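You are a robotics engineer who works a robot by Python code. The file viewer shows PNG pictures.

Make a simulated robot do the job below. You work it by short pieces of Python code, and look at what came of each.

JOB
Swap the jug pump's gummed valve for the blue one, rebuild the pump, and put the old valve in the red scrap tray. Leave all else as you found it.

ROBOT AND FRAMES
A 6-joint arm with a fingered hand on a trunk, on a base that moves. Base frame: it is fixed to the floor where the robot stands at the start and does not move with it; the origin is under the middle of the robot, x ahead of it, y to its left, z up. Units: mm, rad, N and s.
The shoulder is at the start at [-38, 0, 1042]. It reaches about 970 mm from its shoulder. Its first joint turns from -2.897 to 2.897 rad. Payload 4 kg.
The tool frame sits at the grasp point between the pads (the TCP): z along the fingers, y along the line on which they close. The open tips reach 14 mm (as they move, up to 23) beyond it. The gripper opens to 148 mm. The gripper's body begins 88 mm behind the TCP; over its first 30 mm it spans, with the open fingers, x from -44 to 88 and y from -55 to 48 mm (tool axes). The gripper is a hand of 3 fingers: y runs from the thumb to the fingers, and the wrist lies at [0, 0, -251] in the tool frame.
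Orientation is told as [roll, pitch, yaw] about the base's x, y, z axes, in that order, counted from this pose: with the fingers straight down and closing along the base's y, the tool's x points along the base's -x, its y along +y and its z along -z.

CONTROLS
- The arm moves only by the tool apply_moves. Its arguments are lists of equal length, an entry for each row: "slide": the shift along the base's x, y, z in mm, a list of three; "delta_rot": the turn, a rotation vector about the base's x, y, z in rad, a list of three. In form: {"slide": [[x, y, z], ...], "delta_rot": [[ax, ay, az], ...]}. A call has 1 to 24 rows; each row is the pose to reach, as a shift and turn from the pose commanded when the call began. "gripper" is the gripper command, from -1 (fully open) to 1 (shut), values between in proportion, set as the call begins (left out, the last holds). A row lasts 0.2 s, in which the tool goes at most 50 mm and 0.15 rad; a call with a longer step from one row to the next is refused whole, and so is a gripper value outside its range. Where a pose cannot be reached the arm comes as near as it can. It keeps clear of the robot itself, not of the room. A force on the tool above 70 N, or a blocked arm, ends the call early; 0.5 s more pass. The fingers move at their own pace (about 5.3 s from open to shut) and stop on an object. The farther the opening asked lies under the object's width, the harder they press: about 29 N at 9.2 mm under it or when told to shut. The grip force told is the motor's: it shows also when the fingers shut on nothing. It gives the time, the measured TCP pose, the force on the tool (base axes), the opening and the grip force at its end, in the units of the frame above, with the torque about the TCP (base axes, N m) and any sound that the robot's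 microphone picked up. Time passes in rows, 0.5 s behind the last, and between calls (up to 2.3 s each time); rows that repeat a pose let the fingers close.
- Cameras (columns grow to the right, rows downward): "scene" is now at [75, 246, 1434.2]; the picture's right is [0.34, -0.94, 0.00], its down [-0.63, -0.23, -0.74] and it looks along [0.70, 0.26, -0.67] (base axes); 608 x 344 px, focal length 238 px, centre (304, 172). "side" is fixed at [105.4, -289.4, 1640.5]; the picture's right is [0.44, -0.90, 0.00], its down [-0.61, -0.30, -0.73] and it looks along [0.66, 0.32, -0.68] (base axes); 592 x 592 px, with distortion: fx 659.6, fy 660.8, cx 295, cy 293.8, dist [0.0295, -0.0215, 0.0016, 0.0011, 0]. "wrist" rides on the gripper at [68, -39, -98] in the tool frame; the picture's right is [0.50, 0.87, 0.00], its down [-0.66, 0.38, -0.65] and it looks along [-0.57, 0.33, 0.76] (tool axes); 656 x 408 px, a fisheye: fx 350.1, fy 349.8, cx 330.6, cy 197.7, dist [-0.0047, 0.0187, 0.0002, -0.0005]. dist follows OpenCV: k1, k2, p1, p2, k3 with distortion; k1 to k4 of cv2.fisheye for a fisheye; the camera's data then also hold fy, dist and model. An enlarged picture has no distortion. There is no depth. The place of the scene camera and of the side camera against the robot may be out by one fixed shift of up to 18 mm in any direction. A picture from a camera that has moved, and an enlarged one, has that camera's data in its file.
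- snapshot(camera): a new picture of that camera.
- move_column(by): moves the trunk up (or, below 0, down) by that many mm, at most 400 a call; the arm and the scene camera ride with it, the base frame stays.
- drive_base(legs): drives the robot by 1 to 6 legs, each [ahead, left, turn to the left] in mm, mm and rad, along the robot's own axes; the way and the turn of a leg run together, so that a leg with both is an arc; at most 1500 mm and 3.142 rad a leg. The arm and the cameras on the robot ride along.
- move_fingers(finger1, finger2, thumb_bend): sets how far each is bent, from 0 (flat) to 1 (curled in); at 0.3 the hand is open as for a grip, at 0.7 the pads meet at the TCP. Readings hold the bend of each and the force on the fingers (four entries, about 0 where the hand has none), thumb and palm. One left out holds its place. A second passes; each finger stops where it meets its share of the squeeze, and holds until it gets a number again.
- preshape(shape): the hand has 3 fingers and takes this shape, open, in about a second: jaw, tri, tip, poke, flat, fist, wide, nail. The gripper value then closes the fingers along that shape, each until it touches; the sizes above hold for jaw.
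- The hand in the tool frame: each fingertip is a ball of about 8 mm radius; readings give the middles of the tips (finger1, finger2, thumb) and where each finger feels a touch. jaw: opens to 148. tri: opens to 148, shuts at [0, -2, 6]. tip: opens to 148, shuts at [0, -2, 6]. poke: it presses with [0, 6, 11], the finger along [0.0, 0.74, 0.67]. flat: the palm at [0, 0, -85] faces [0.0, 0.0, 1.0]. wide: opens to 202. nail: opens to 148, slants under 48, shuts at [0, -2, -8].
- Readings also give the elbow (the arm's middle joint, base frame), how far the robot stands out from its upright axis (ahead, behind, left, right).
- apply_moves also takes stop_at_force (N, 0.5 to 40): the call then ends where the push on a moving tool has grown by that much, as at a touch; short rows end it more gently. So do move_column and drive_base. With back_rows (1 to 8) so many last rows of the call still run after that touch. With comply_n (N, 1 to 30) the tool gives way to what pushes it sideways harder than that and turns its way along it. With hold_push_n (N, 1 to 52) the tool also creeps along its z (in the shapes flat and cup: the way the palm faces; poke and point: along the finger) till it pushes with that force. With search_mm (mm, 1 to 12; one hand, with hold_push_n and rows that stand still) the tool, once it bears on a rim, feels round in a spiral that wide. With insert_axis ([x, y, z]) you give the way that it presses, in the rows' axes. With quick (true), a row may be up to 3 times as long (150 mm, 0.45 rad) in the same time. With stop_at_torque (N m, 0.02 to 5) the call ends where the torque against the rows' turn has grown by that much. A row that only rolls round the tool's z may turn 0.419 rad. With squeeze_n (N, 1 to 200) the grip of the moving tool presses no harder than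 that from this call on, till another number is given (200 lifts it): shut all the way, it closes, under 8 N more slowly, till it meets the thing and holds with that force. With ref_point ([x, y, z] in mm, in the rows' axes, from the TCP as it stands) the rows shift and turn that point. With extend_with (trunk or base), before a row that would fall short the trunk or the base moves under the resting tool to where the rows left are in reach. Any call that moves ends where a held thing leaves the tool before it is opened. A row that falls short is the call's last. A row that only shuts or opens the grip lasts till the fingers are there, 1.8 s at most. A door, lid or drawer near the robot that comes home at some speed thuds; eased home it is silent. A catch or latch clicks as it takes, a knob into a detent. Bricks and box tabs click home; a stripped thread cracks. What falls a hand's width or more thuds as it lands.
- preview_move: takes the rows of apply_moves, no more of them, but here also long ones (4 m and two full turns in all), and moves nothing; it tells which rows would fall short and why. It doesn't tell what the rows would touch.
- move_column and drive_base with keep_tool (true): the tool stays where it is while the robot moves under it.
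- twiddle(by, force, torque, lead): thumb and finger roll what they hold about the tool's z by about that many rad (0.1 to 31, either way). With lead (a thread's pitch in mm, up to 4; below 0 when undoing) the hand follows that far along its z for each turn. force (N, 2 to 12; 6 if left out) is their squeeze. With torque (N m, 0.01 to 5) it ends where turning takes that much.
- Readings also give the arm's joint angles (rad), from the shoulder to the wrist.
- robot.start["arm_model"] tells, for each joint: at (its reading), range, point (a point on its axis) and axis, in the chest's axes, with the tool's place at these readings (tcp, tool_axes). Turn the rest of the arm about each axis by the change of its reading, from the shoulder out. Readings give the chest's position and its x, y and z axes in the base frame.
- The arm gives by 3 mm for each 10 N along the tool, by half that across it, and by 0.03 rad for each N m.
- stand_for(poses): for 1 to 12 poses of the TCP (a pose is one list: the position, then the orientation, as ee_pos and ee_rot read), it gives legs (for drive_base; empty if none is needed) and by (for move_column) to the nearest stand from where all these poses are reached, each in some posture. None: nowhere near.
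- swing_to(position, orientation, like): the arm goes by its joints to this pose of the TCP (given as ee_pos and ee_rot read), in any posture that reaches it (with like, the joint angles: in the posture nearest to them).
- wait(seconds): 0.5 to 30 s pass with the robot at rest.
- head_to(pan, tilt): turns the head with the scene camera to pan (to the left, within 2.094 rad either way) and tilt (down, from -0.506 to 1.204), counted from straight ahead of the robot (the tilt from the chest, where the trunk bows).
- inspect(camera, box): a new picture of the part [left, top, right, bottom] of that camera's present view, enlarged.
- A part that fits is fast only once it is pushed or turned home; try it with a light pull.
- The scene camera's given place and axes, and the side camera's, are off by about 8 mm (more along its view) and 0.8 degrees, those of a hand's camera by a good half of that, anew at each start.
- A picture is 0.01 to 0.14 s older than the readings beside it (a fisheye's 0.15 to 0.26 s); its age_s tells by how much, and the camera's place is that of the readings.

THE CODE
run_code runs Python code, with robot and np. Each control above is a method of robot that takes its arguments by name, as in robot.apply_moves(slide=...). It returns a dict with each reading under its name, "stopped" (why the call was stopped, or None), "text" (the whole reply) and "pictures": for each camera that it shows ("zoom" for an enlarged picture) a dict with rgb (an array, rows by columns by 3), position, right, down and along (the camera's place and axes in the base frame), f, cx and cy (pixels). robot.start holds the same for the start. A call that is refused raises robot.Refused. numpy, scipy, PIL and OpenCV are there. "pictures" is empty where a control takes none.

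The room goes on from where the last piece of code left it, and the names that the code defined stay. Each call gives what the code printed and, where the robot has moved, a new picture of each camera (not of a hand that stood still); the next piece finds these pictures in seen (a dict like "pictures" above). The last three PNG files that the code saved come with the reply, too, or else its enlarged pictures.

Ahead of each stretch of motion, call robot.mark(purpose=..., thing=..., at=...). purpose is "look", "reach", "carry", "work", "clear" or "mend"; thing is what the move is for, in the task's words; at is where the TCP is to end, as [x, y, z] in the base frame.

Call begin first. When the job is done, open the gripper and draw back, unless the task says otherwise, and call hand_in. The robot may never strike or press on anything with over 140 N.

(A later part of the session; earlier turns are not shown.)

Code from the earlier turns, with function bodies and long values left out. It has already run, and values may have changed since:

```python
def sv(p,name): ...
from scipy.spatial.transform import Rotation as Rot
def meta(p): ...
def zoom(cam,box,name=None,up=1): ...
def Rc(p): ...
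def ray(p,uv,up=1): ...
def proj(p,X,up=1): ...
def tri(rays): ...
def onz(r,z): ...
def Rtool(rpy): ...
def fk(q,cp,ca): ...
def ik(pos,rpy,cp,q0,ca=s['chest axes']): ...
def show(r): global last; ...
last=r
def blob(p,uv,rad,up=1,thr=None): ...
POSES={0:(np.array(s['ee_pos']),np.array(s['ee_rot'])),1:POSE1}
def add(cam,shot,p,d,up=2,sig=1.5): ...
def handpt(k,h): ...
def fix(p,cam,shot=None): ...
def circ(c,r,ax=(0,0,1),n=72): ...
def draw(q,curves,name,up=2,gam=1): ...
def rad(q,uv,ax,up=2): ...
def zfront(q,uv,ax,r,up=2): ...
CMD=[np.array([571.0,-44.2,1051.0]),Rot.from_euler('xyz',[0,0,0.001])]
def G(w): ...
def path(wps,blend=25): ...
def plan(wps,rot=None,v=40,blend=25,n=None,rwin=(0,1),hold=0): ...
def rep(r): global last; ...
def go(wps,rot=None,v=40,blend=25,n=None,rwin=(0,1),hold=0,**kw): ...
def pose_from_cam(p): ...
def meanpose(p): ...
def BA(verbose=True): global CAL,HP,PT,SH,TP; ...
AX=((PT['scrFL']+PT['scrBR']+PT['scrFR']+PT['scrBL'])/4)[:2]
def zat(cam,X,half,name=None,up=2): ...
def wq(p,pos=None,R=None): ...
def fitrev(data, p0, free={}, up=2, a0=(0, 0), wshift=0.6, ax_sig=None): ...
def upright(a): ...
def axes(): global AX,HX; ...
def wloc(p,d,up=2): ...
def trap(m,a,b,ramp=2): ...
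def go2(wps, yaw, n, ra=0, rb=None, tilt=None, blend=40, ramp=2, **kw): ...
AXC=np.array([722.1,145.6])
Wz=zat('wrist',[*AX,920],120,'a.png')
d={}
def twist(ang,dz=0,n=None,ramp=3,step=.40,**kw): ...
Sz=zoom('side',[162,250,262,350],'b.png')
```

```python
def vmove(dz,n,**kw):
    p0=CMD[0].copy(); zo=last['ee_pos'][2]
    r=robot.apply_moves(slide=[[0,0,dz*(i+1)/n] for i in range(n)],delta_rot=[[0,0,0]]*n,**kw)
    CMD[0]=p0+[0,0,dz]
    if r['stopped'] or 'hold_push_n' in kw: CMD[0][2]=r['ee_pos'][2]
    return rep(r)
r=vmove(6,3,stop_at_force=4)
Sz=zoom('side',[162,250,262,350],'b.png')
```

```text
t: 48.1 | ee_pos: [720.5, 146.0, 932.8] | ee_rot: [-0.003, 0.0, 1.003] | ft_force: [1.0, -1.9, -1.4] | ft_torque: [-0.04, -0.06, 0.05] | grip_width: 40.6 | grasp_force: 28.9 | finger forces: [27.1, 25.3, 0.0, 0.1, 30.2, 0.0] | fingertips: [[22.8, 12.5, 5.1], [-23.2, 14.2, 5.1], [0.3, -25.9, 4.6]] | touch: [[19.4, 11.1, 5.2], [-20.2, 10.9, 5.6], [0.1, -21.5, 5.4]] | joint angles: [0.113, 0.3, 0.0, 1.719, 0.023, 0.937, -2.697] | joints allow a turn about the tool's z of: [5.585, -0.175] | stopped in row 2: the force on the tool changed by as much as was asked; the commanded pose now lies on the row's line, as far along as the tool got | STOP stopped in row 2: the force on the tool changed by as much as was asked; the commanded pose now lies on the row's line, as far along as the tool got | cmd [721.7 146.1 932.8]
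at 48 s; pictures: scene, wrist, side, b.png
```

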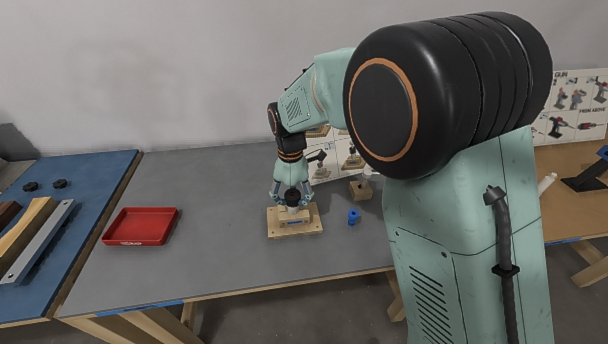

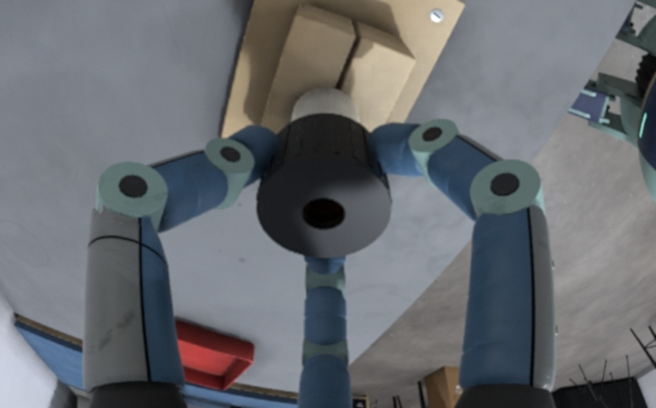

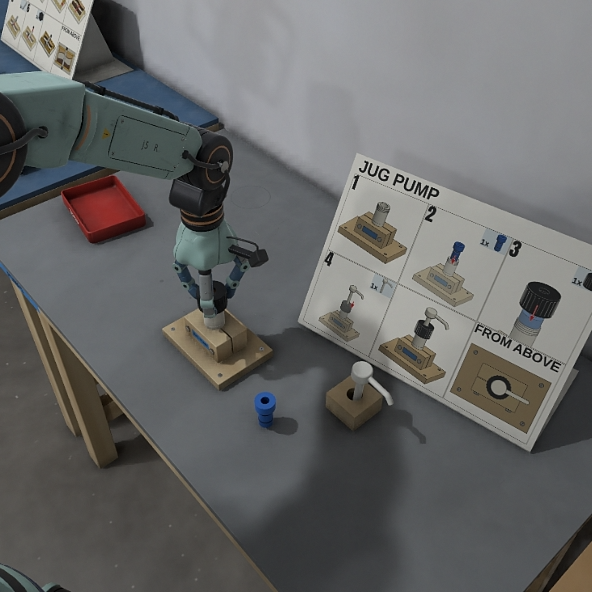

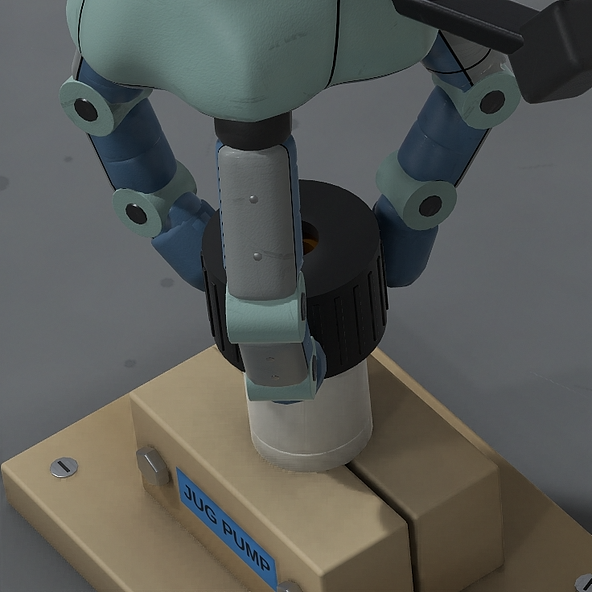

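```python
robot.mark(purpose='work',thing='pump collar',at=[*AX,937])
r=go([CMD[0]],n=1,gripper=G(57))
assert r['grip_width']>52
r=twist(-5.4,ramp=2)
r=go([CMD[0]],n=1,gripper=1,squeeze_n=20)
r=twist(5.4,dz=4,ramp=2,stop_at_torque=1.5)
Sz=zoom('side',[162,250,262,350],'b.png')
```

```text
t: 49.9 | ee_pos: [720.6, 147.6, 931.8] | ee_rot: [-0.002, 0.003, 1.001] | ft_force: [-0.2, 0.5, -0.9] | mean force: [0.43, -0.5, -0.08] | ft_torque: [0.03, 0.04, 0.03] | grip_width: 57.9 | grasp_force: 0.1 | finger forces: [0.1, 0.0, 0.0, 0.0, 0.0, 0.1] | fingertips: [[31.3, 17.8, 5.4], [-32.4, 17.8, 5.5], [-0.3, -37.3, 5.5]] | joint angles: [0.112, 0.302, 0.0, 1.719, 0.023, 0.939, -2.693] | joints allow a turn about the tool's z of: [5.585, -0.175] | STOP None | cmd [721.7 146.1 932.8]
t: 53.5 | ee_pos: [720.2, 147.0, 931.5] | ee_rot: [-0.001, -0.005, 1.877] | ft_force: [0.8, 0.3, -0.6] | ft_torque: [0.0, -0.01, -0.04] | grip_width: 57.9 | grasp_force: 0.1 | finger forces: [0.1, 0.0, 0.0, 0.1, 0.0, 0.0] | fingertips: [[31.3, 17.8, 5.4], [-32.4, 17.8, 5.5], [-0.3, -37.3, 5.5]] | joint angles: [0.117, 0.304, 0.0, 1.717, 0.031, 0.941, 2.7] | joints allow a turn about the tool's z of: [0.175, -5.585] | STOP None | cmd [721.7 146.1 932.8]
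t: 54.8 | ee_pos: [720.8, 146.3, 931.4] | ee_rot: [-0.001, -0.006, 1.884] | ft_force: [0.2, 0.3, -0.7] | mean force: [0.21, 0.51, 0.1] | ft_torque: [-0.01, 0.04, 0.05] | grip_width: 41.2 | grasp_force: 19.9 | finger forces: [16.3, 17.7, 0.0, 0.1, 17.4, 0.0] | fingertips: [[25.4, 14.7, 5.4], [-23.7, 13.7, 5.3], [0.1, -26.1, 4.8]] | touch: [[20.3, 13.6, 5.5], [-19.4, 10.8, 5.7], [1.3, -22.8, 4.6]] | joint angles: [0.115, 0.304, 0.0, 1.717, 0.031, 0.939, 2.698] | joints allow a turn about the tool's z of: [0.175, -5.585] | STOP None | cmd [721.7 146.1 932.8]
t: 58.4 | ee_pos: [720.4, 146.3, 934.2] | ee_rot: [0.003, -0.003, 1.0] | ft_force: [-1.3, -1.5, -6.3] | ft_torque: [-0.01, 0.01, -0.05] | grip_width: 40.6 | grasp_force: 20.2 | finger forces: [17.4, 18.1, 0.1, 0.1, 17.5, 0.0] | fingertips: [[24.0, 13.1, 4.7], [-23.7, 13.7, 5.3], [0.1, -26.1, 4.8]] | touch: [[20.5, 11.4, 5.1], [-20.2, 10.4, 6.3], [0.2, -23.3, 5.0]] | joint angles: [0.117, 0.3, 0.0, 1.712, 0.03, 0.949, -2.7] | joints allow a turn about the tool's z of: [5.585, -0.175] | STOP None | cmd [721.7 146.1 936.8]
at 58 s; pictures: scene, wrist, side, b.png
```

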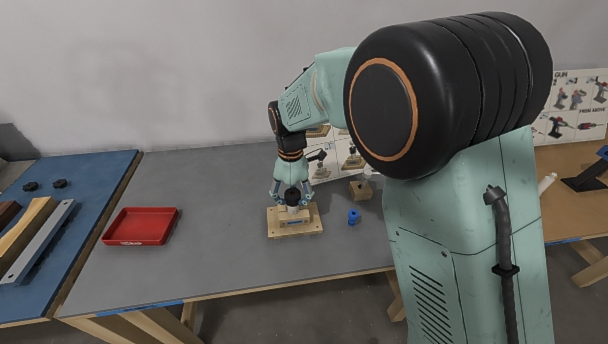

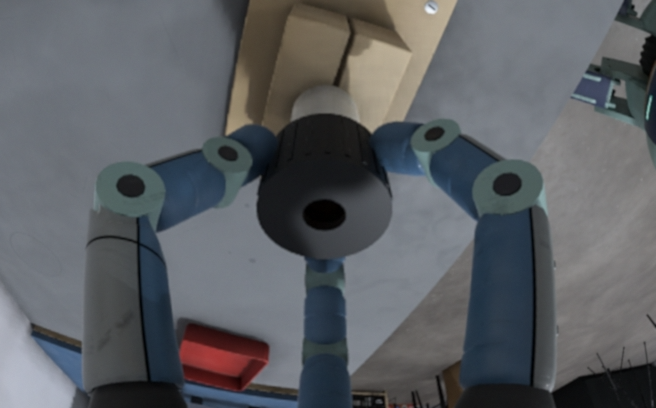

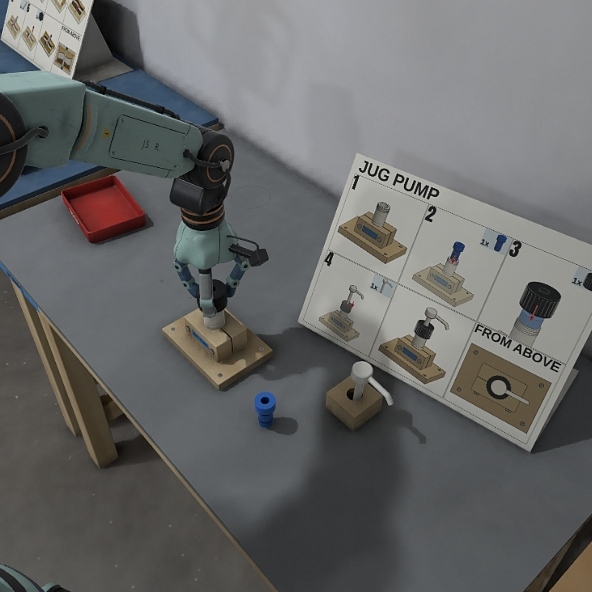

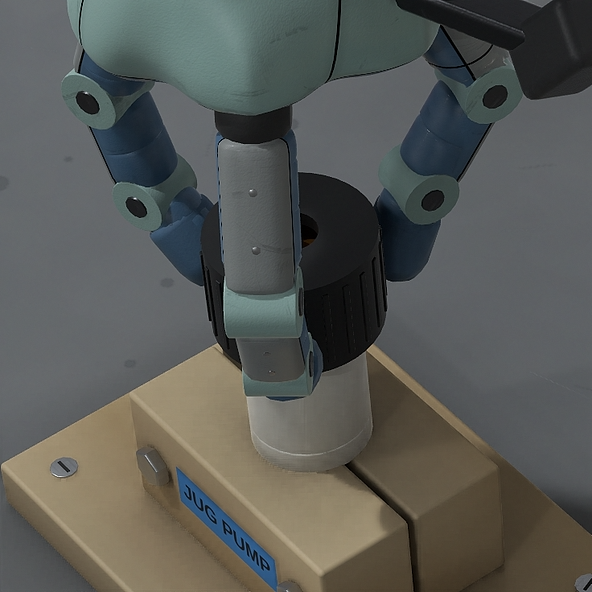

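```python
robot.mark(purpose='work',thing='pump collar',at=[*AX,940])
r=go([CMD[0]],n=1,gripper=G(57))
assert r['grip_width']>52
r=twist(-5.4,dz=-.7,ramp=2)
r=go([CMD[0]],n=1,gripper=1,squeeze_n=20)
r=twist(5.4,dz=4,ramp=2,stop_at_torque=1.5)
Sz=zoom('side',[162,250,262,350],'b.png')
```

```text
t: 60.2 | ee_pos: [720.4, 146.2, 933.9] | ee_rot: [0.003, -0.002, 0.995] | ft_force: [0.0, -0.1, 0.5] | mean force: [0.08, 0.2, 0.45] | ft_torque: [0.0, 0.0, 0.02] | grip_width: 58.8 | grasp_force: 0.1 | finger forces: [0.1, 0.0, 0.1, 0.0, 0.0, 0.0] | fingertips: [[32.1, 17.7, 6.2], [-32.7, 18.9, 6.6], [0.0, -37.2, 6.2]] | joint angles: [0.115, 0.302, 0.0, 1.712, 0.03, 0.948, -2.697] | joints allow a turn about the tool's z of: [5.585, -0.175] | STOP None | cmd [721.7 146.1 936.8]
t: 63.9 | ee_pos: [720.4, 144.6, 935.5] | ee_rot: [0.0, 0.001, 1.881] | ft_force: [0.0, -0.8, 0.4] | ft_torque: [-0.03, 0.0, -0.03] | grip_width: 58.6 | grasp_force: 0.2 | finger forces: [0.0, 0.0, 0.0, 0.0, 0.0, 0.1] | fingertips: [[32.1, 17.7, 6.2], [-32.7, 18.9, 6.6], [0.0, -37.2, 6.2]] | joint angles: [0.115, 0.298, 0.0, 1.712, 0.024, 0.948, 2.705] | joints allow a turn about the tool's z of: [0.175, -5.585] | STOP None | cmd [721.7 146.1 936.1]
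t: 65.3 | ee_pos: [720.8, 146.2, 933.6] | ee_rot: [0.001, 0.002, 1.885] | ft_force: [-0.8, -0.4, -0.1] | mean force: [-0.15, 0.03, -0.01] | ft_torque: [0.03, 0.02, -0.05] | grip_width: 41.9 | grasp_force: 20.2 | finger forces: [16.8, 17.0, 0.0, 0.0, 16.0, 0.0] | fingertips: [[24.4, 13.5, 4.5], [-24.1, 12.8, 4.3], [0.8, -26.6, 5.4]] | touch: [[20.5, 11.2, 4.3], [-19.1, 11.5, 4.8], [-0.6, -21.6, 5.8]] | joint angles: [0.113, 0.298, 0.0, 1.714, 0.024, 0.946, 2.704] | joints allow a turn about the tool's z of: [0.175, -5.585] | STOP None | cmd [721.7 146.1 936.1]
t: 68.9 | ee_pos: [721.3, 146.9, 936.9] | ee_rot: [0.003, 0.003, 1.0] | ft_force: [-1.8, 0.1, -3.3] | ft_torque: [-0.03, -0.02, 0.0] | grip_width: 41.9 | grasp_force: 20.1 | finger forces: [18.2, 17.1, 0.1, 0.0, 16.6, 0.0] | fingertips: [[24.4, 13.5, 4.5], [-24.0, 14.1, 4.9], [0.8, -26.6, 5.4]] | touch: [[18.9, 11.3, 4.7], [-19.3, 12.2, 5.7], [-1.0, -22.5, 5.1]] | joint angles: [0.113, 0.297, 0.0, 1.707, 0.024, 0.958, -2.697] | joints allow a turn about the tool's z of: [5.585, -0.175] | STOP None | cmd [721.7 146.1 940.1]
at 69 s; pictures: scene, wrist, side, b.png
```

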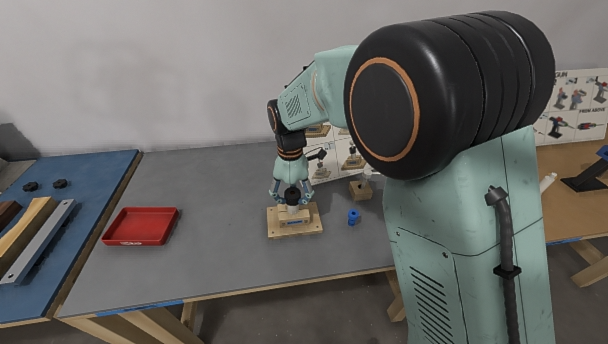

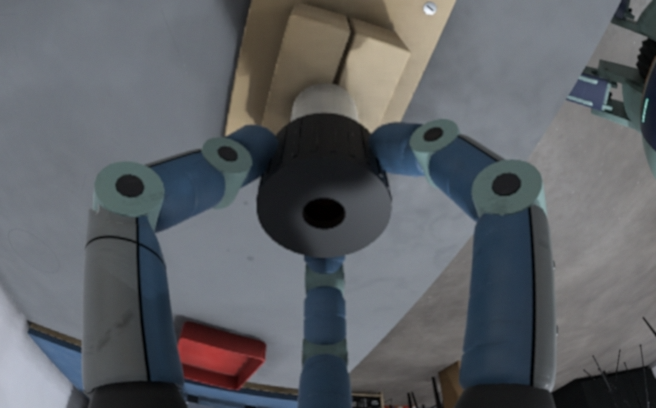

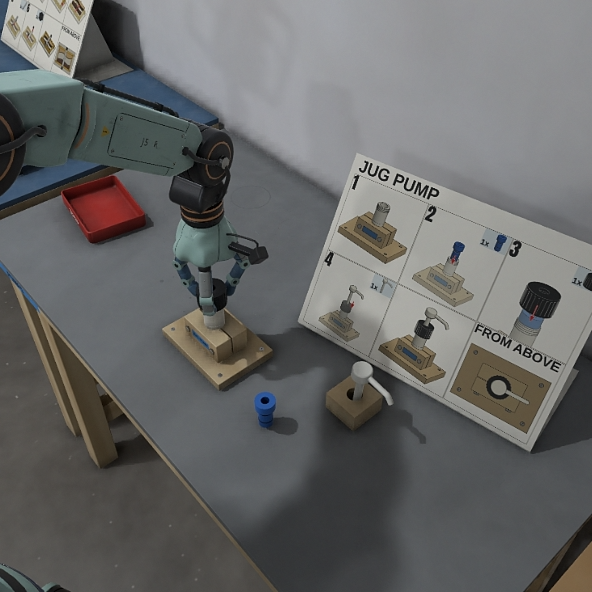

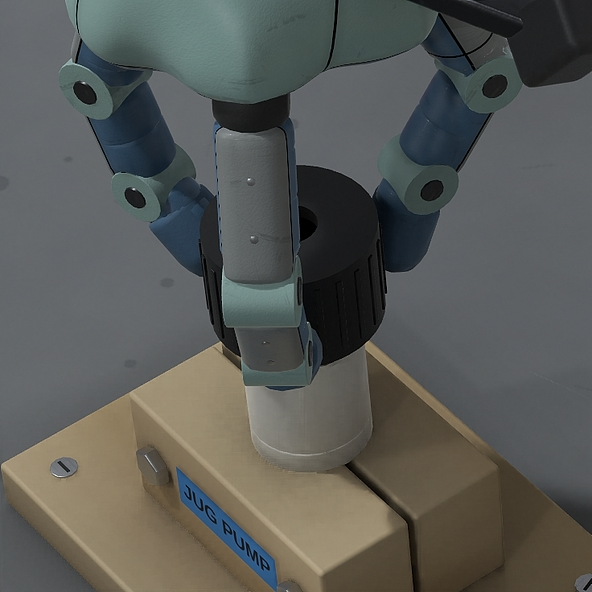

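```python
robot.mark(purpose='work',thing='pump collar',at=[*AX,975])
p0=CMD[0].copy(); zs=[1,2.5,4.5,8,12,17,22,27,32]
r=robot.apply_moves(slide=[[0,0,z] for z in zs],delta_rot=[[0,0,0]]*len(zs),stop_at_force=4)
CMD[0][2]=r['ee_pos'][2]+1 if r['stopped'] else p0[2]+zs[-1]
rep(r)
Sz=zoom('side',[162,250,262,350],'b.png')
```

```text
t: 70.0 | ee_pos: [721.3, 146.9, 936.8] | ee_rot: [0.002, 0.001, 0.997] | ft_force: [-0.2, -0.3, -2.5] | ft_torque: [0.0, -0.04, -0.01] | grip_width: 41.9 | grasp_force: 20.2 | finger forces: [17.9, 17.2, 0.0, 0.0, 16.7, 0.0] | fingertips: [[24.4, 13.5, 4.5], [-24.0, 14.1, 4.9], [0.8, -26.6, 5.4]] | touch: [[20.0, 11.0, 5.9], [-19.2, 12.0, 4.9], [-0.6, -22.1, 5.0]] | joint angles: [0.113, 0.297, 0.0, 1.709, 0.024, 0.958, -2.693] | joints allow a turn about the tool's z of: [5.585, -0.175] | stopped in row 3: the force on the tool changed by as much as was asked; the commanded pose now lies on the row's line, as far along as the tool got | STOP stopped in row 3: the force on the tool changed by as much as was asked; the commanded pose now lies on the row's line, as far along as the tool got | cmd [721.7 146.1 937.8]
at 70 s; pictures: scene, wrist, side, b.png
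```

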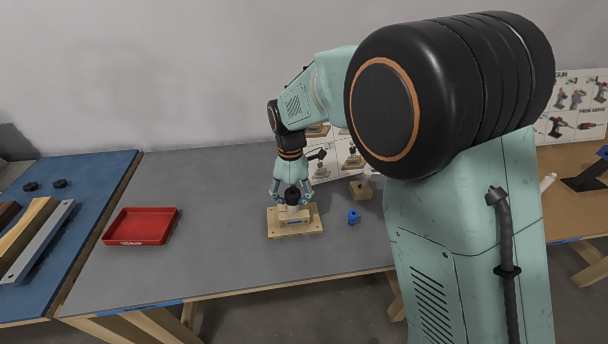

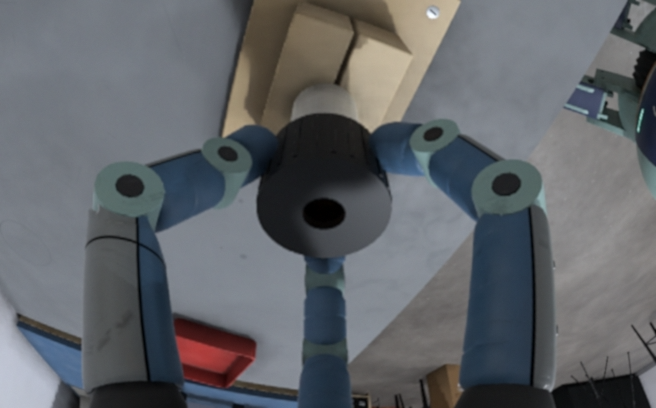

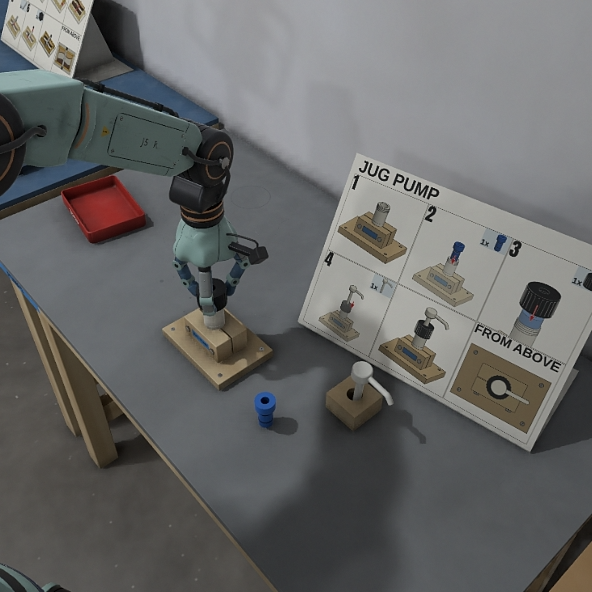

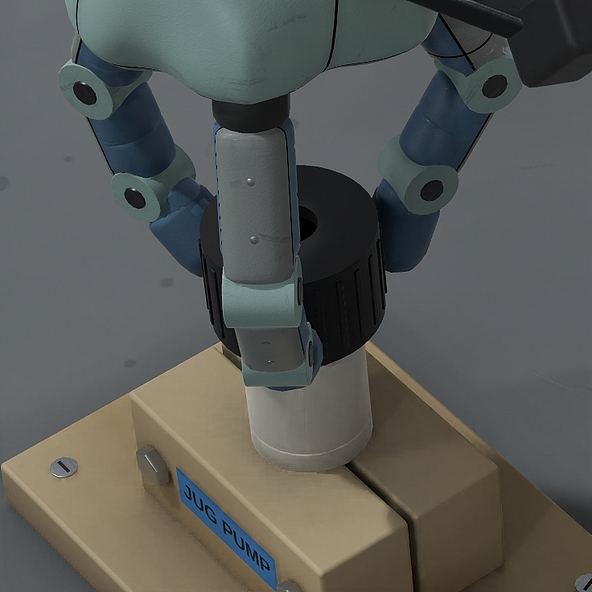

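```python
robot.mark(purpose='work',thing='pump collar',at=[*AX,942])
r=go([CMD[0]],n=1,gripper=G(57))
assert r['grip_width']>52
r=twist(-5.4,ramp=2)
r=go([CMD[0]],n=1,gripper=1,squeeze_n=20)
r=twist(5.4,dz=4.5,ramp=2,stop_at_torque=1.5)
Sz=zoom('side',[162,250,262,350],'b.png')
```

```text
t: 71.0 | ee_pos: [721.4, 146.9, 937.3] | ee_rot: [0.001, 0.002, 1.0] | ft_force: [-0.4, -0.3, 0.0] | mean force: [-0.06, 0.18, -0.54] | ft_torque: [-0.01, 0.01, 0.01] | grip_width: 57.9 | grasp_force: 0.0 | finger forces: [0.1, 0.0, 0.0, 0.0, 0.0, 0.0] | fingertips: [[31.9, 18.2, 5.6], [-30.8, 17.5, 6.0], [0.1, -36.1, 5.4]] | joint angles: [0.113, 0.297, 0.0, 1.707, 0.024, 0.96, -2.693] | joints allow a turn about the tool's z of: [5.585, -0.175] | STOP None | cmd [721.7 146.1 937.8]
t: 74.6 | ee_pos: [720.9, 146.3, 937.6] | ee_rot: [-0.002, -0.002, 1.881] | ft_force: [0.1, -0.4, 0.0] | ft_torque: [0.0, 0.02, -0.02] | grip_width: 58.5 | grasp_force: 0.0 | finger forces: [0.0, 0.0, 0.0, 0.0, 0.0, 0.0] | fingertips: [[32.5, 19.5, 6.2], [-32.4, 17.9, 6.1], [0.1, -36.1, 5.4]] | joint angles: [0.113, 0.297, 0.0, 1.709, 0.026, 0.956, 2.704] | joints allow a turn about the tool's z of: [0.175, -5.585] | STOP None | cmd [721.7 146.1 937.8]
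t: 76.0 | ee_pos: [720.7, 146.2, 937.1] | ee_rot: [0.0, -0.002, 1.885] | ft_force: [-0.5, -0.4, -0.2] | mean force: [-0.16, -0.21, 0.07] | ft_torque: [0.01, -0.05, 0.03] | grip_width: 41.6 | grasp_force: 20.5 | finger forces: [17.1, 17.1, 0.0, 0.1, 16.4, 0.0] | fingertips: [[23.9, 14.3, 5.1], [-22.7, 13.1, 4.8], [-0.2, -26.1, 5.0]] | touch: [[19.8, 12.1, 5.3], [-19.2, 11.4, 5.3], [-0.6, -21.7, 4.8]] | joint angles: [0.113, 0.297, 0.0, 1.709, 0.026, 0.956, 2.7] | joints allow a turn about the tool's z of: [0.175, -5.585] | STOP None | cmd [721.7 146.1 937.8]
t: 79.6 | ee_pos: [721.1, 147.5, 941.7] | ee_rot: [0.003, 0.0, 1.002] | ft_force: [0.8, 0.2, -0.1] | ft_torque: [-0.01, 0.02, 0.0] | grip_width: 42.2 | grasp_force: 19.9 | finger forces: [18.1, 17.6, 0.1, 0.1, 17.1, 0.0] | fingertips: [[23.9, 14.3, 5.1], [-24.2, 13.2, 4.7], [-0.2, -26.1, 5.0]] | touch: [[19.8, 12.0, 5.5], [-19.1, 11.0, 4.8], [-0.3, -21.2, 4.9]] | joint angles: [0.113, 0.291, 0.0, 1.702, 0.026, 0.969, -2.7] | joints allow a turn about the tool's z of: [5.585, -0.175] | STOP None | cmd [721.7 146.1 942.3]
at 80 s; pictures: scene, wrist, side, b.png
```

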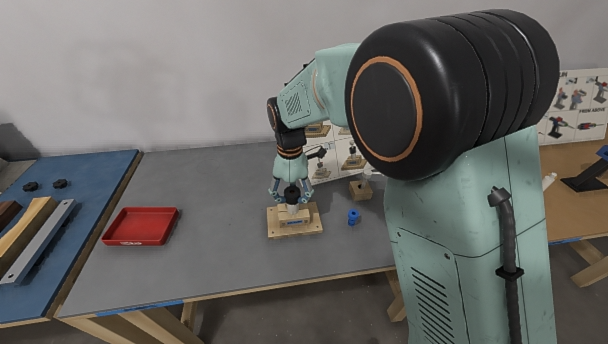

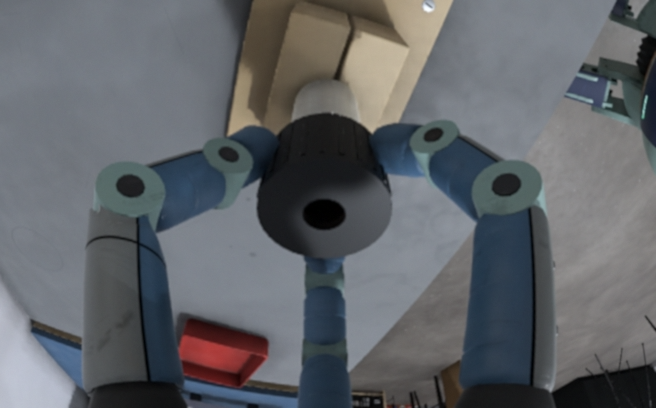

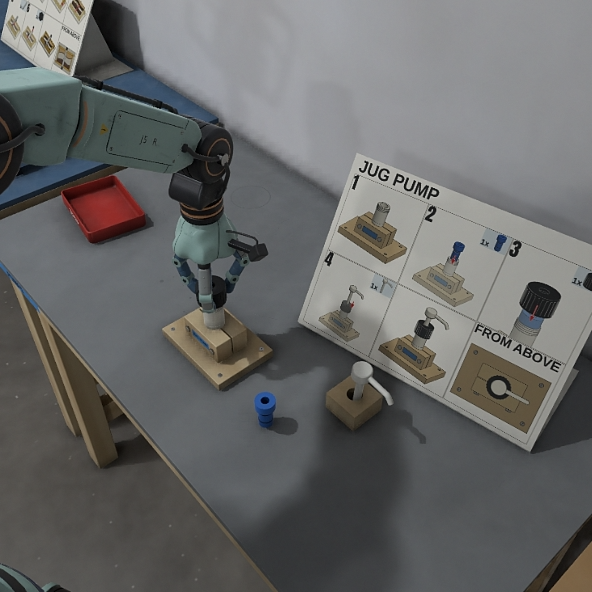

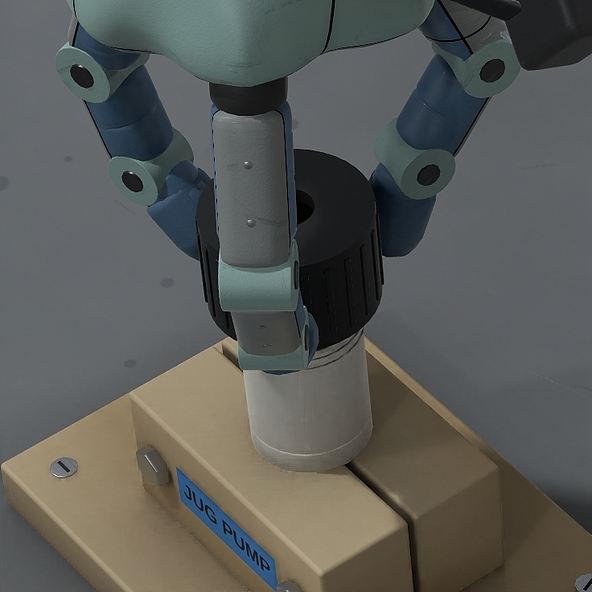

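```python
CX=np.array([715.,325.]); Y2=0.646
print(robot.preview_move(slide=[[0,0,40],(np.r_[CX,980]-CMD[0]).tolist(),(np.r_[CX,835]-CMD[0]).tolist()],delta_rot=[[0,0,0],[0,0,-.354],[0,0,-.354]])['text'])
robot.mark(purpose='carry',thing='pump collar',at=[*CX,836])
r=vmove(20,4,stop_at_force=5)
assert not r['stopped']
r=go([[*CMD[0][:2],992],[*CX,975],[*CX,846]],rot=[0,0,Y2],v=36,blend=50)
Wz=zat('wrist',CMD[0],110,'a.png',1);Sz=zat('side',CMD[0],50,'b.png',1);Sp=zoom('side',[162,250,262,350],'c.png',2)
```

```text
every row is in reach
fingertips at the last pose, as now bent (base frame): [[687.0, 322.0, 830.0], [726.0, 350.0, 830.0], [731.0, 304.0, 830.0]]
t: 80.8 | ee_pos: [720.3, 145.8, 962.8] | ee_rot: [0.002, 0.0, 0.998] | ft_force: [-0.5, 0.2, -0.5] | ft_torque: [-0.04, -0.01, -0.01] | grip_width: 42.2 | grasp_force: 20.1 | finger forces: [18.2, 17.6, 0.0, 0.1, 17.1, 0.0] | fingertips: [[23.9, 14.3, 5.1], [-24.2, 13.2, 4.7], [-0.2, -26.1, 5.0]] | touch: [[19.2, 12.5, 5.1], [-19.5, 10.8, 5.1], [0.4, -22.6, 5.1]] | joint angles: [0.115, 0.265, 0.0, 1.677, 0.024, 1.018, -2.695] | joints allow a turn about the tool's z of: [5.585, -0.175] | STOP None | cmd [721.7 146.1 962.3]
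t: 83.8 | ee_pos: [716.2, 324.8, 846.3] | ee_rot: [0.003, -0.002, 0.647] | ft_force: [-0.3, 0.2, -0.3] | ft_torque: [-0.04, 0.03, 0.0] | grip_width: 42.2 | grasp_force: 20.0 | finger forces: [18.2, 18.6, 0.0, 0.1, 17.1, 0.0] | fingertips: [[22.1, 15.5, 5.8], [-23.9, 14.5, 4.5], [0.3, -26.7, 4.2]] | touch: [[18.8, 12.0, 4.9], [-20.5, 10.7, 5.0], [0.3, -21.3, 5.0]] | joint angles: [-0.251, 0.45, 0.0, 1.754, -0.061, 0.759, -1.925] | joints allow a turn about the tool's z of: [4.887, -1.047] | STOP None | cmd [715. 325. 846.]
at 84 s; pictures: scene, wrist, side, a.png, b.png, c.png
```

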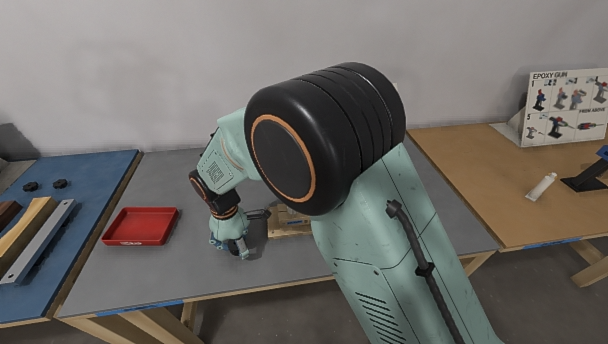

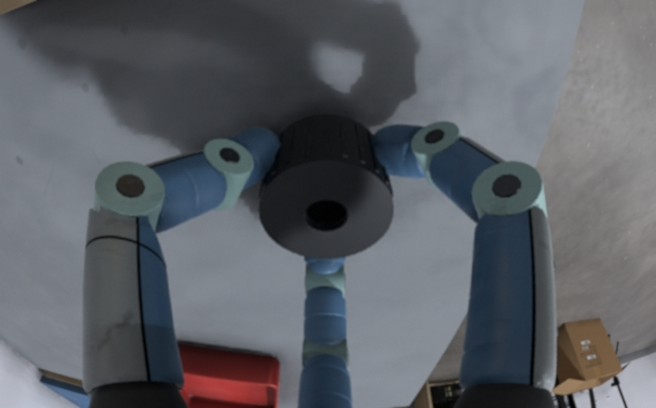

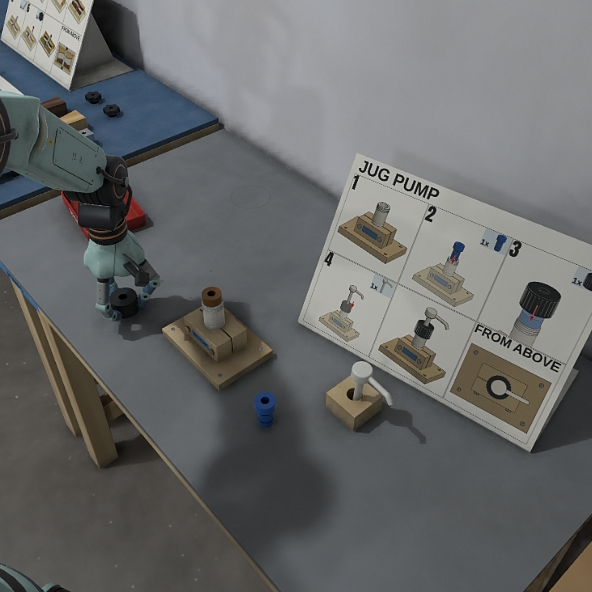

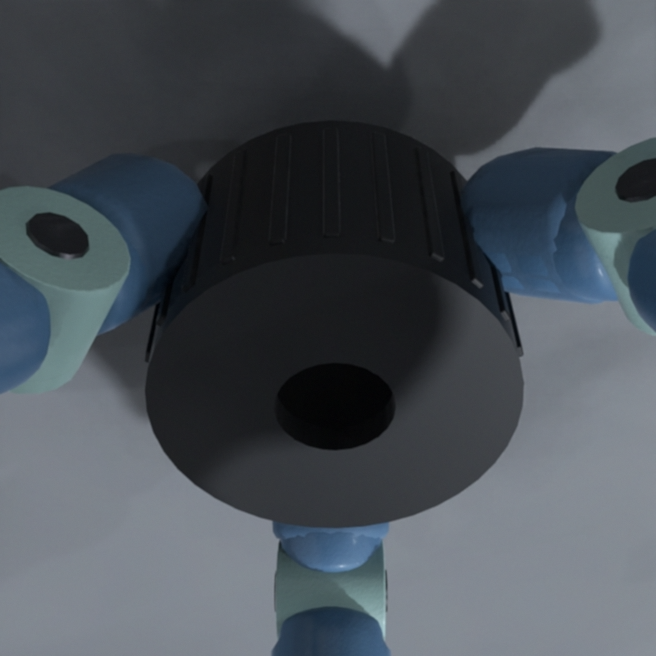

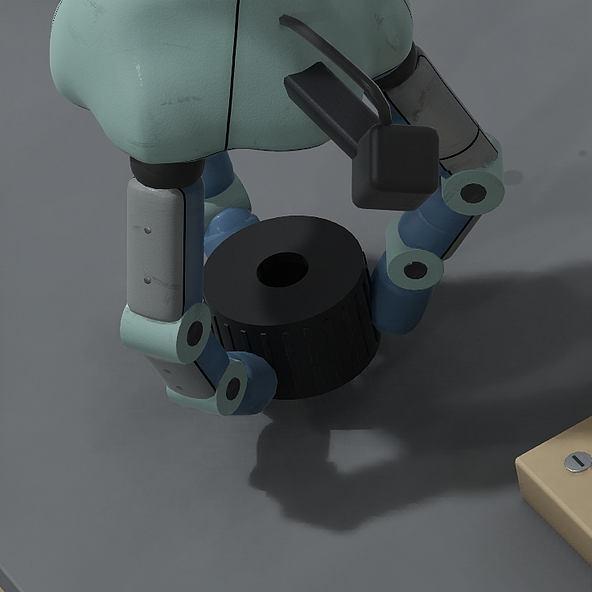

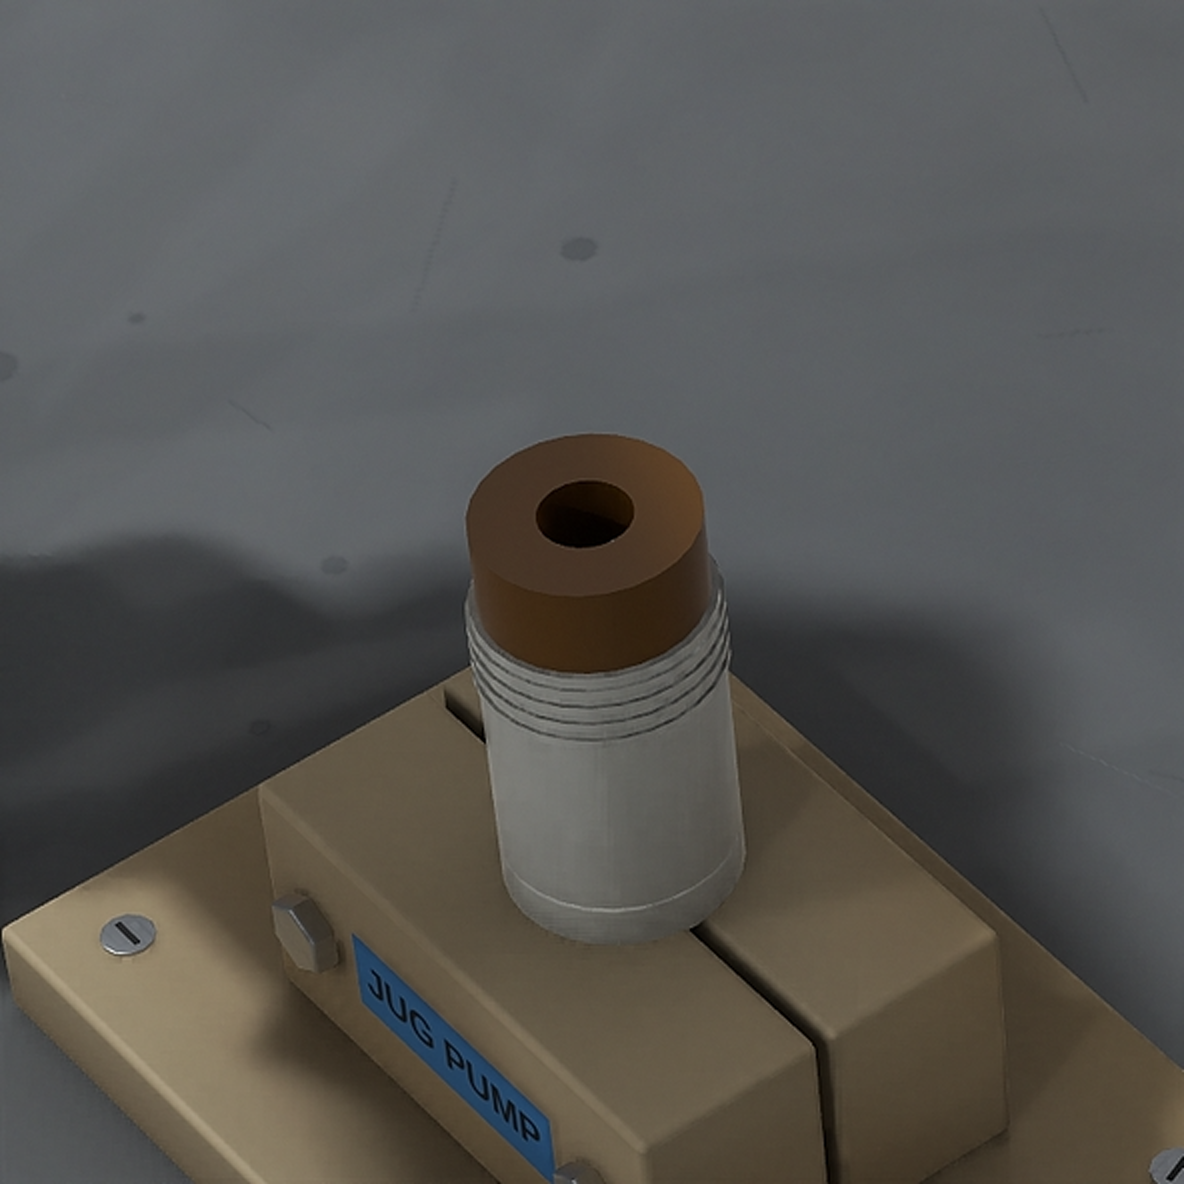

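```python
SOLD=Sp; q=fix(Sp,'side'); print('valve top',zfront(q,(590,596),AX,15.5),'head bottom',zfront(q,(596,672),AX,15.5))
r=vmove(-15,5,stop_at_force=2)
assert r['stopped']
ZC=r['ee_pos'][2]
robot.mark(purpose='clear',thing='pump collar',at=[*CX,880])
r=go([CMD[0]],n=1,gripper=G(60))
Wz=zat('wrist',CMD[0],110,'a.png',1);Sz=zat('side',CMD[0],50,'b.png',1); Wcol=(Wz,meanpose(Wz))
robot.mark(purpose='reach',thing='gummed valve',at=[*AX,935])
r=go([[*CX,985],[721.7,146.3,990],[721.7,146.3,958]],v=40,blend=40)
W5=zat('wrist',[*AX,900],130,'c.png',2)
```

```text
valve top 936.4095421345021 head bottom 922.6241953353966
t: 85.3 | ee_pos: [713.6, 325.8, 835.0] | ee_rot: [0.003, -0.002, 0.647] | ft_force: [0.0, 0.9, 0.7] | ft_torque: [0.01, 0.01, 0.0] | grip_width: 42.4 | grasp_force: 20.4 | finger forces: [19.6, 18.5, 0.0, 0.0, 17.8, 0.1] | fingertips: [[24.1, 13.9, 4.5], [-22.9, 13.8, 4.8], [0.3, -26.7, 4.2]] | touch: [[19.9, 12.4, 4.6], [-18.6, 11.9, 5.2], [-0.2, -21.1, 4.4]] | joint angles: [-0.251, 0.468, 0.0, 1.763, -0.061, 0.735, -1.923] | joints allow a turn about the tool's z of: [4.887, -1.047] | stopped in row 5: the force on the tool changed by as much as was asked; the commanded pose now lies on the row's line, as far along as the tool got | STOP stopped in row 5: the force on the tool changed by as much as was asked; the commanded pose now lies on the row's line, as far along as the tool got | cmd [715. 325. 835.]
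t: 86.5 | ee_pos: [713.6, 325.7, 834.7] | ee_rot: [0.003, -0.002, 0.647] | ft_force: [0.7, -0.3, -0.1] | mean force: [0.03, -0.12, 0.66] | ft_torque: [0.03, 0.01, -0.02] | grip_width: 61.6 | grasp_force: 0.0 | finger forces: [0.0, 0.0, 0.0, 0.0, 0.0, 0.1] | fingertips: [[32.4, 18.4, 6.5], [-33.4, 19.1, 4.6], [0.3, -37.9, 6.0]] | joint angles: [-0.251, 0.468, 0.0, 1.763, -0.063, 0.733, -1.923] | joints allow a turn about the tool's z of: [4.887, -1.047] | STOP None | cmd [715. 325. 835.]
t: 89.5 | ee_pos: [722.2, 146.6, 958.9] | ee_rot: [-0.002, 0.003, 0.648] | ft_force: [0.4, -0.4, -0.5] | ft_torque: [-0.02, 0.0, -0.03] | grip_width: 60.7 | grasp_force: 0.0 | finger forces: [0.0, 0.0, 0.1, 0.0, 0.0, 0.0] | fingertips: [[32.4, 18.4, 6.5], [-33.4, 19.1, 4.6], [0.3, -37.9, 6.0]] | joint angles: [0.113, 0.271, 0.0, 1.682, 0.023, 1.007, -2.34] | joints allow a turn about the tool's z of: [5.236, -0.524] | STOP None | cmd [721.7 146.3 958. ]
at 90 s; pictures: scene, wrist, side, a.png, b.png, c.png
```

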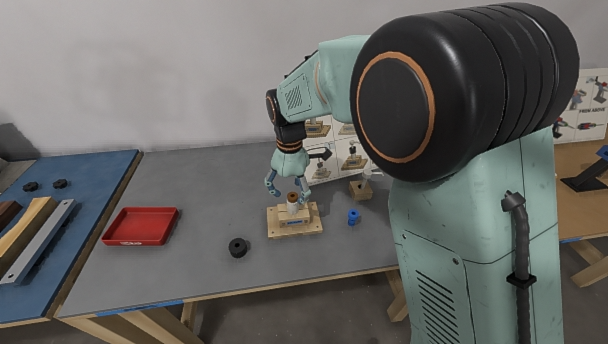

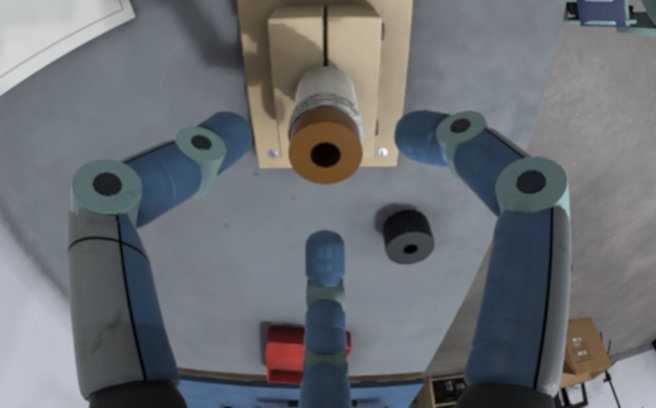

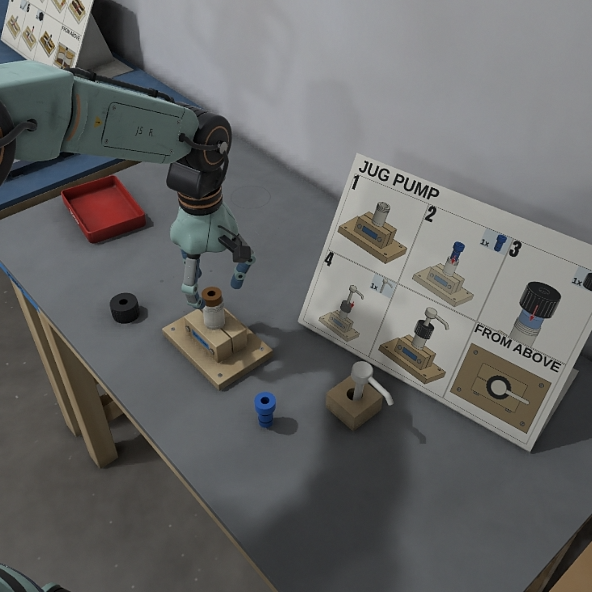

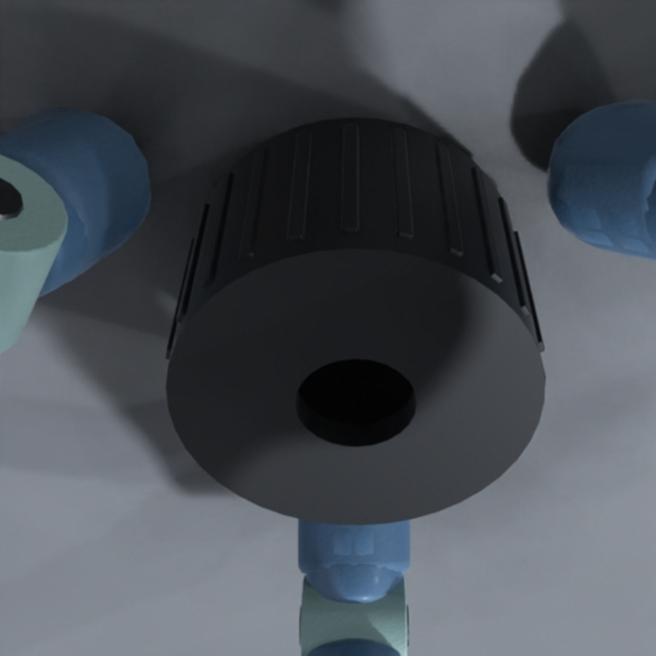

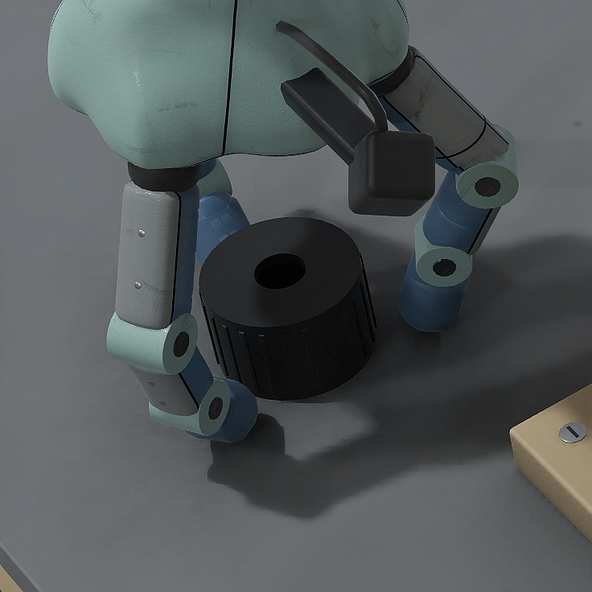

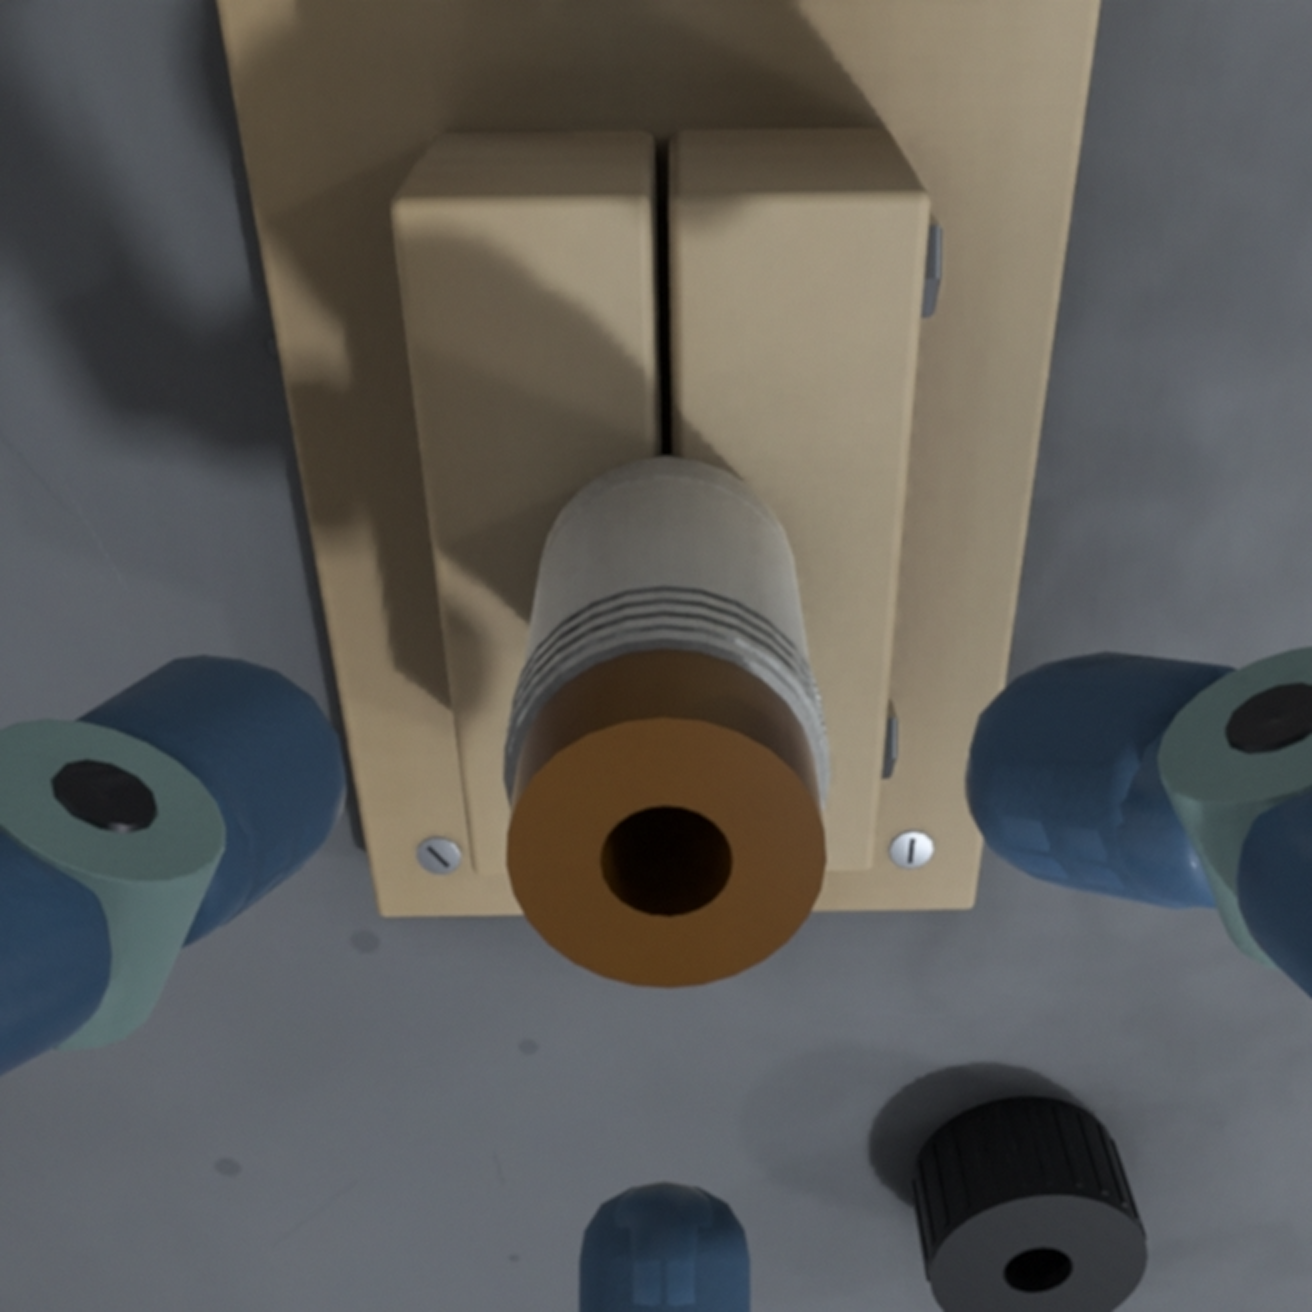

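```python
PT['vtop']=np.r_[AX,936.4]
w,tp=wloc(W5,{'scrBL':(439,855),'scrFL':(912,849.5),'vtop':(667,861)})
tg=CMD[0]+np.r_[AX,935.8]-tp; print(tg); assert np.linalg.norm(tg[:2]-AX)<3
robot.mark(purpose='reach',thing='gummed valve',at=[*AX,935.8])
r=go([tg],v=12,gripper=G(42))
r=go([CMD[0]],n=1,gripper=1,squeeze_n=22)
Wz=zat('wrist',CMD[0],100,'a.png',1);Sz=zat('side',CMD[0],50,'b.png',1)
```

```text
tool [722.243 146.86  958.907] d [ 0.426  0.707  0.651  0.093 -0.382 -0.34 ] rms 0.44
[720.461 145.449 934.893]
t: 90.4 | ee_pos: [719.9, 144.8, 936.5] | ee_rot: [-0.002, 0.003, 0.648] | ft_force: [0.1, -0.5, 0.6] | ft_torque: [0.0, 0.01, -0.03] | grip_width: 43.2 | grasp_force: 0.1 | finger forces: [0.0, 0.1, 0.1, 0.0, 0.0, 0.1] | fingertips: [[25.6, 15.0, 5.6], [-26.1, 15.7, 5.5], [0.0, -28.6, 6.3]] | joint angles: [0.115, 0.295, 0.0, 1.716, 0.023, 0.949, -2.342] | joints allow a turn about the tool's z of: [5.236, -0.524] | STOP None | cmd [720.461 145.449 934.893]
t: 91.7 | ee_pos: [719.9, 144.7, 936.6] | ee_rot: [-0.002, 0.003, 0.648] | ft_force: [1.4, -0.5, -0.7] | mean force: [0.19, -0.41, 0.03] | ft_torque: [0.02, -0.03, 0.0] | grip_width: 26.5 | grasp_force: 15.3 | finger forces: [13.0, 13.7, 0.0, 0.0, 14.1, 0.0] | fingertips: [[17.2, 8.7, 4.8], [-19.2, 10.7, 5.2], [0.8, -19.4, 5.6]] | touch: [[12.8, 7.2, 5.3], [-13.9, 9.1, 5.7], [-0.7, -14.9, 5.9]] | joint angles: [0.113, 0.295, 0.0, 1.716, 0.023, 0.949, -2.342] | joints allow a turn about the tool's z of: [5.236, -0.524] | STOP None | cmd [720.461 145.449 934.893]
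at 92 s; pictures: scene, wrist, side, a.png, b.png
```

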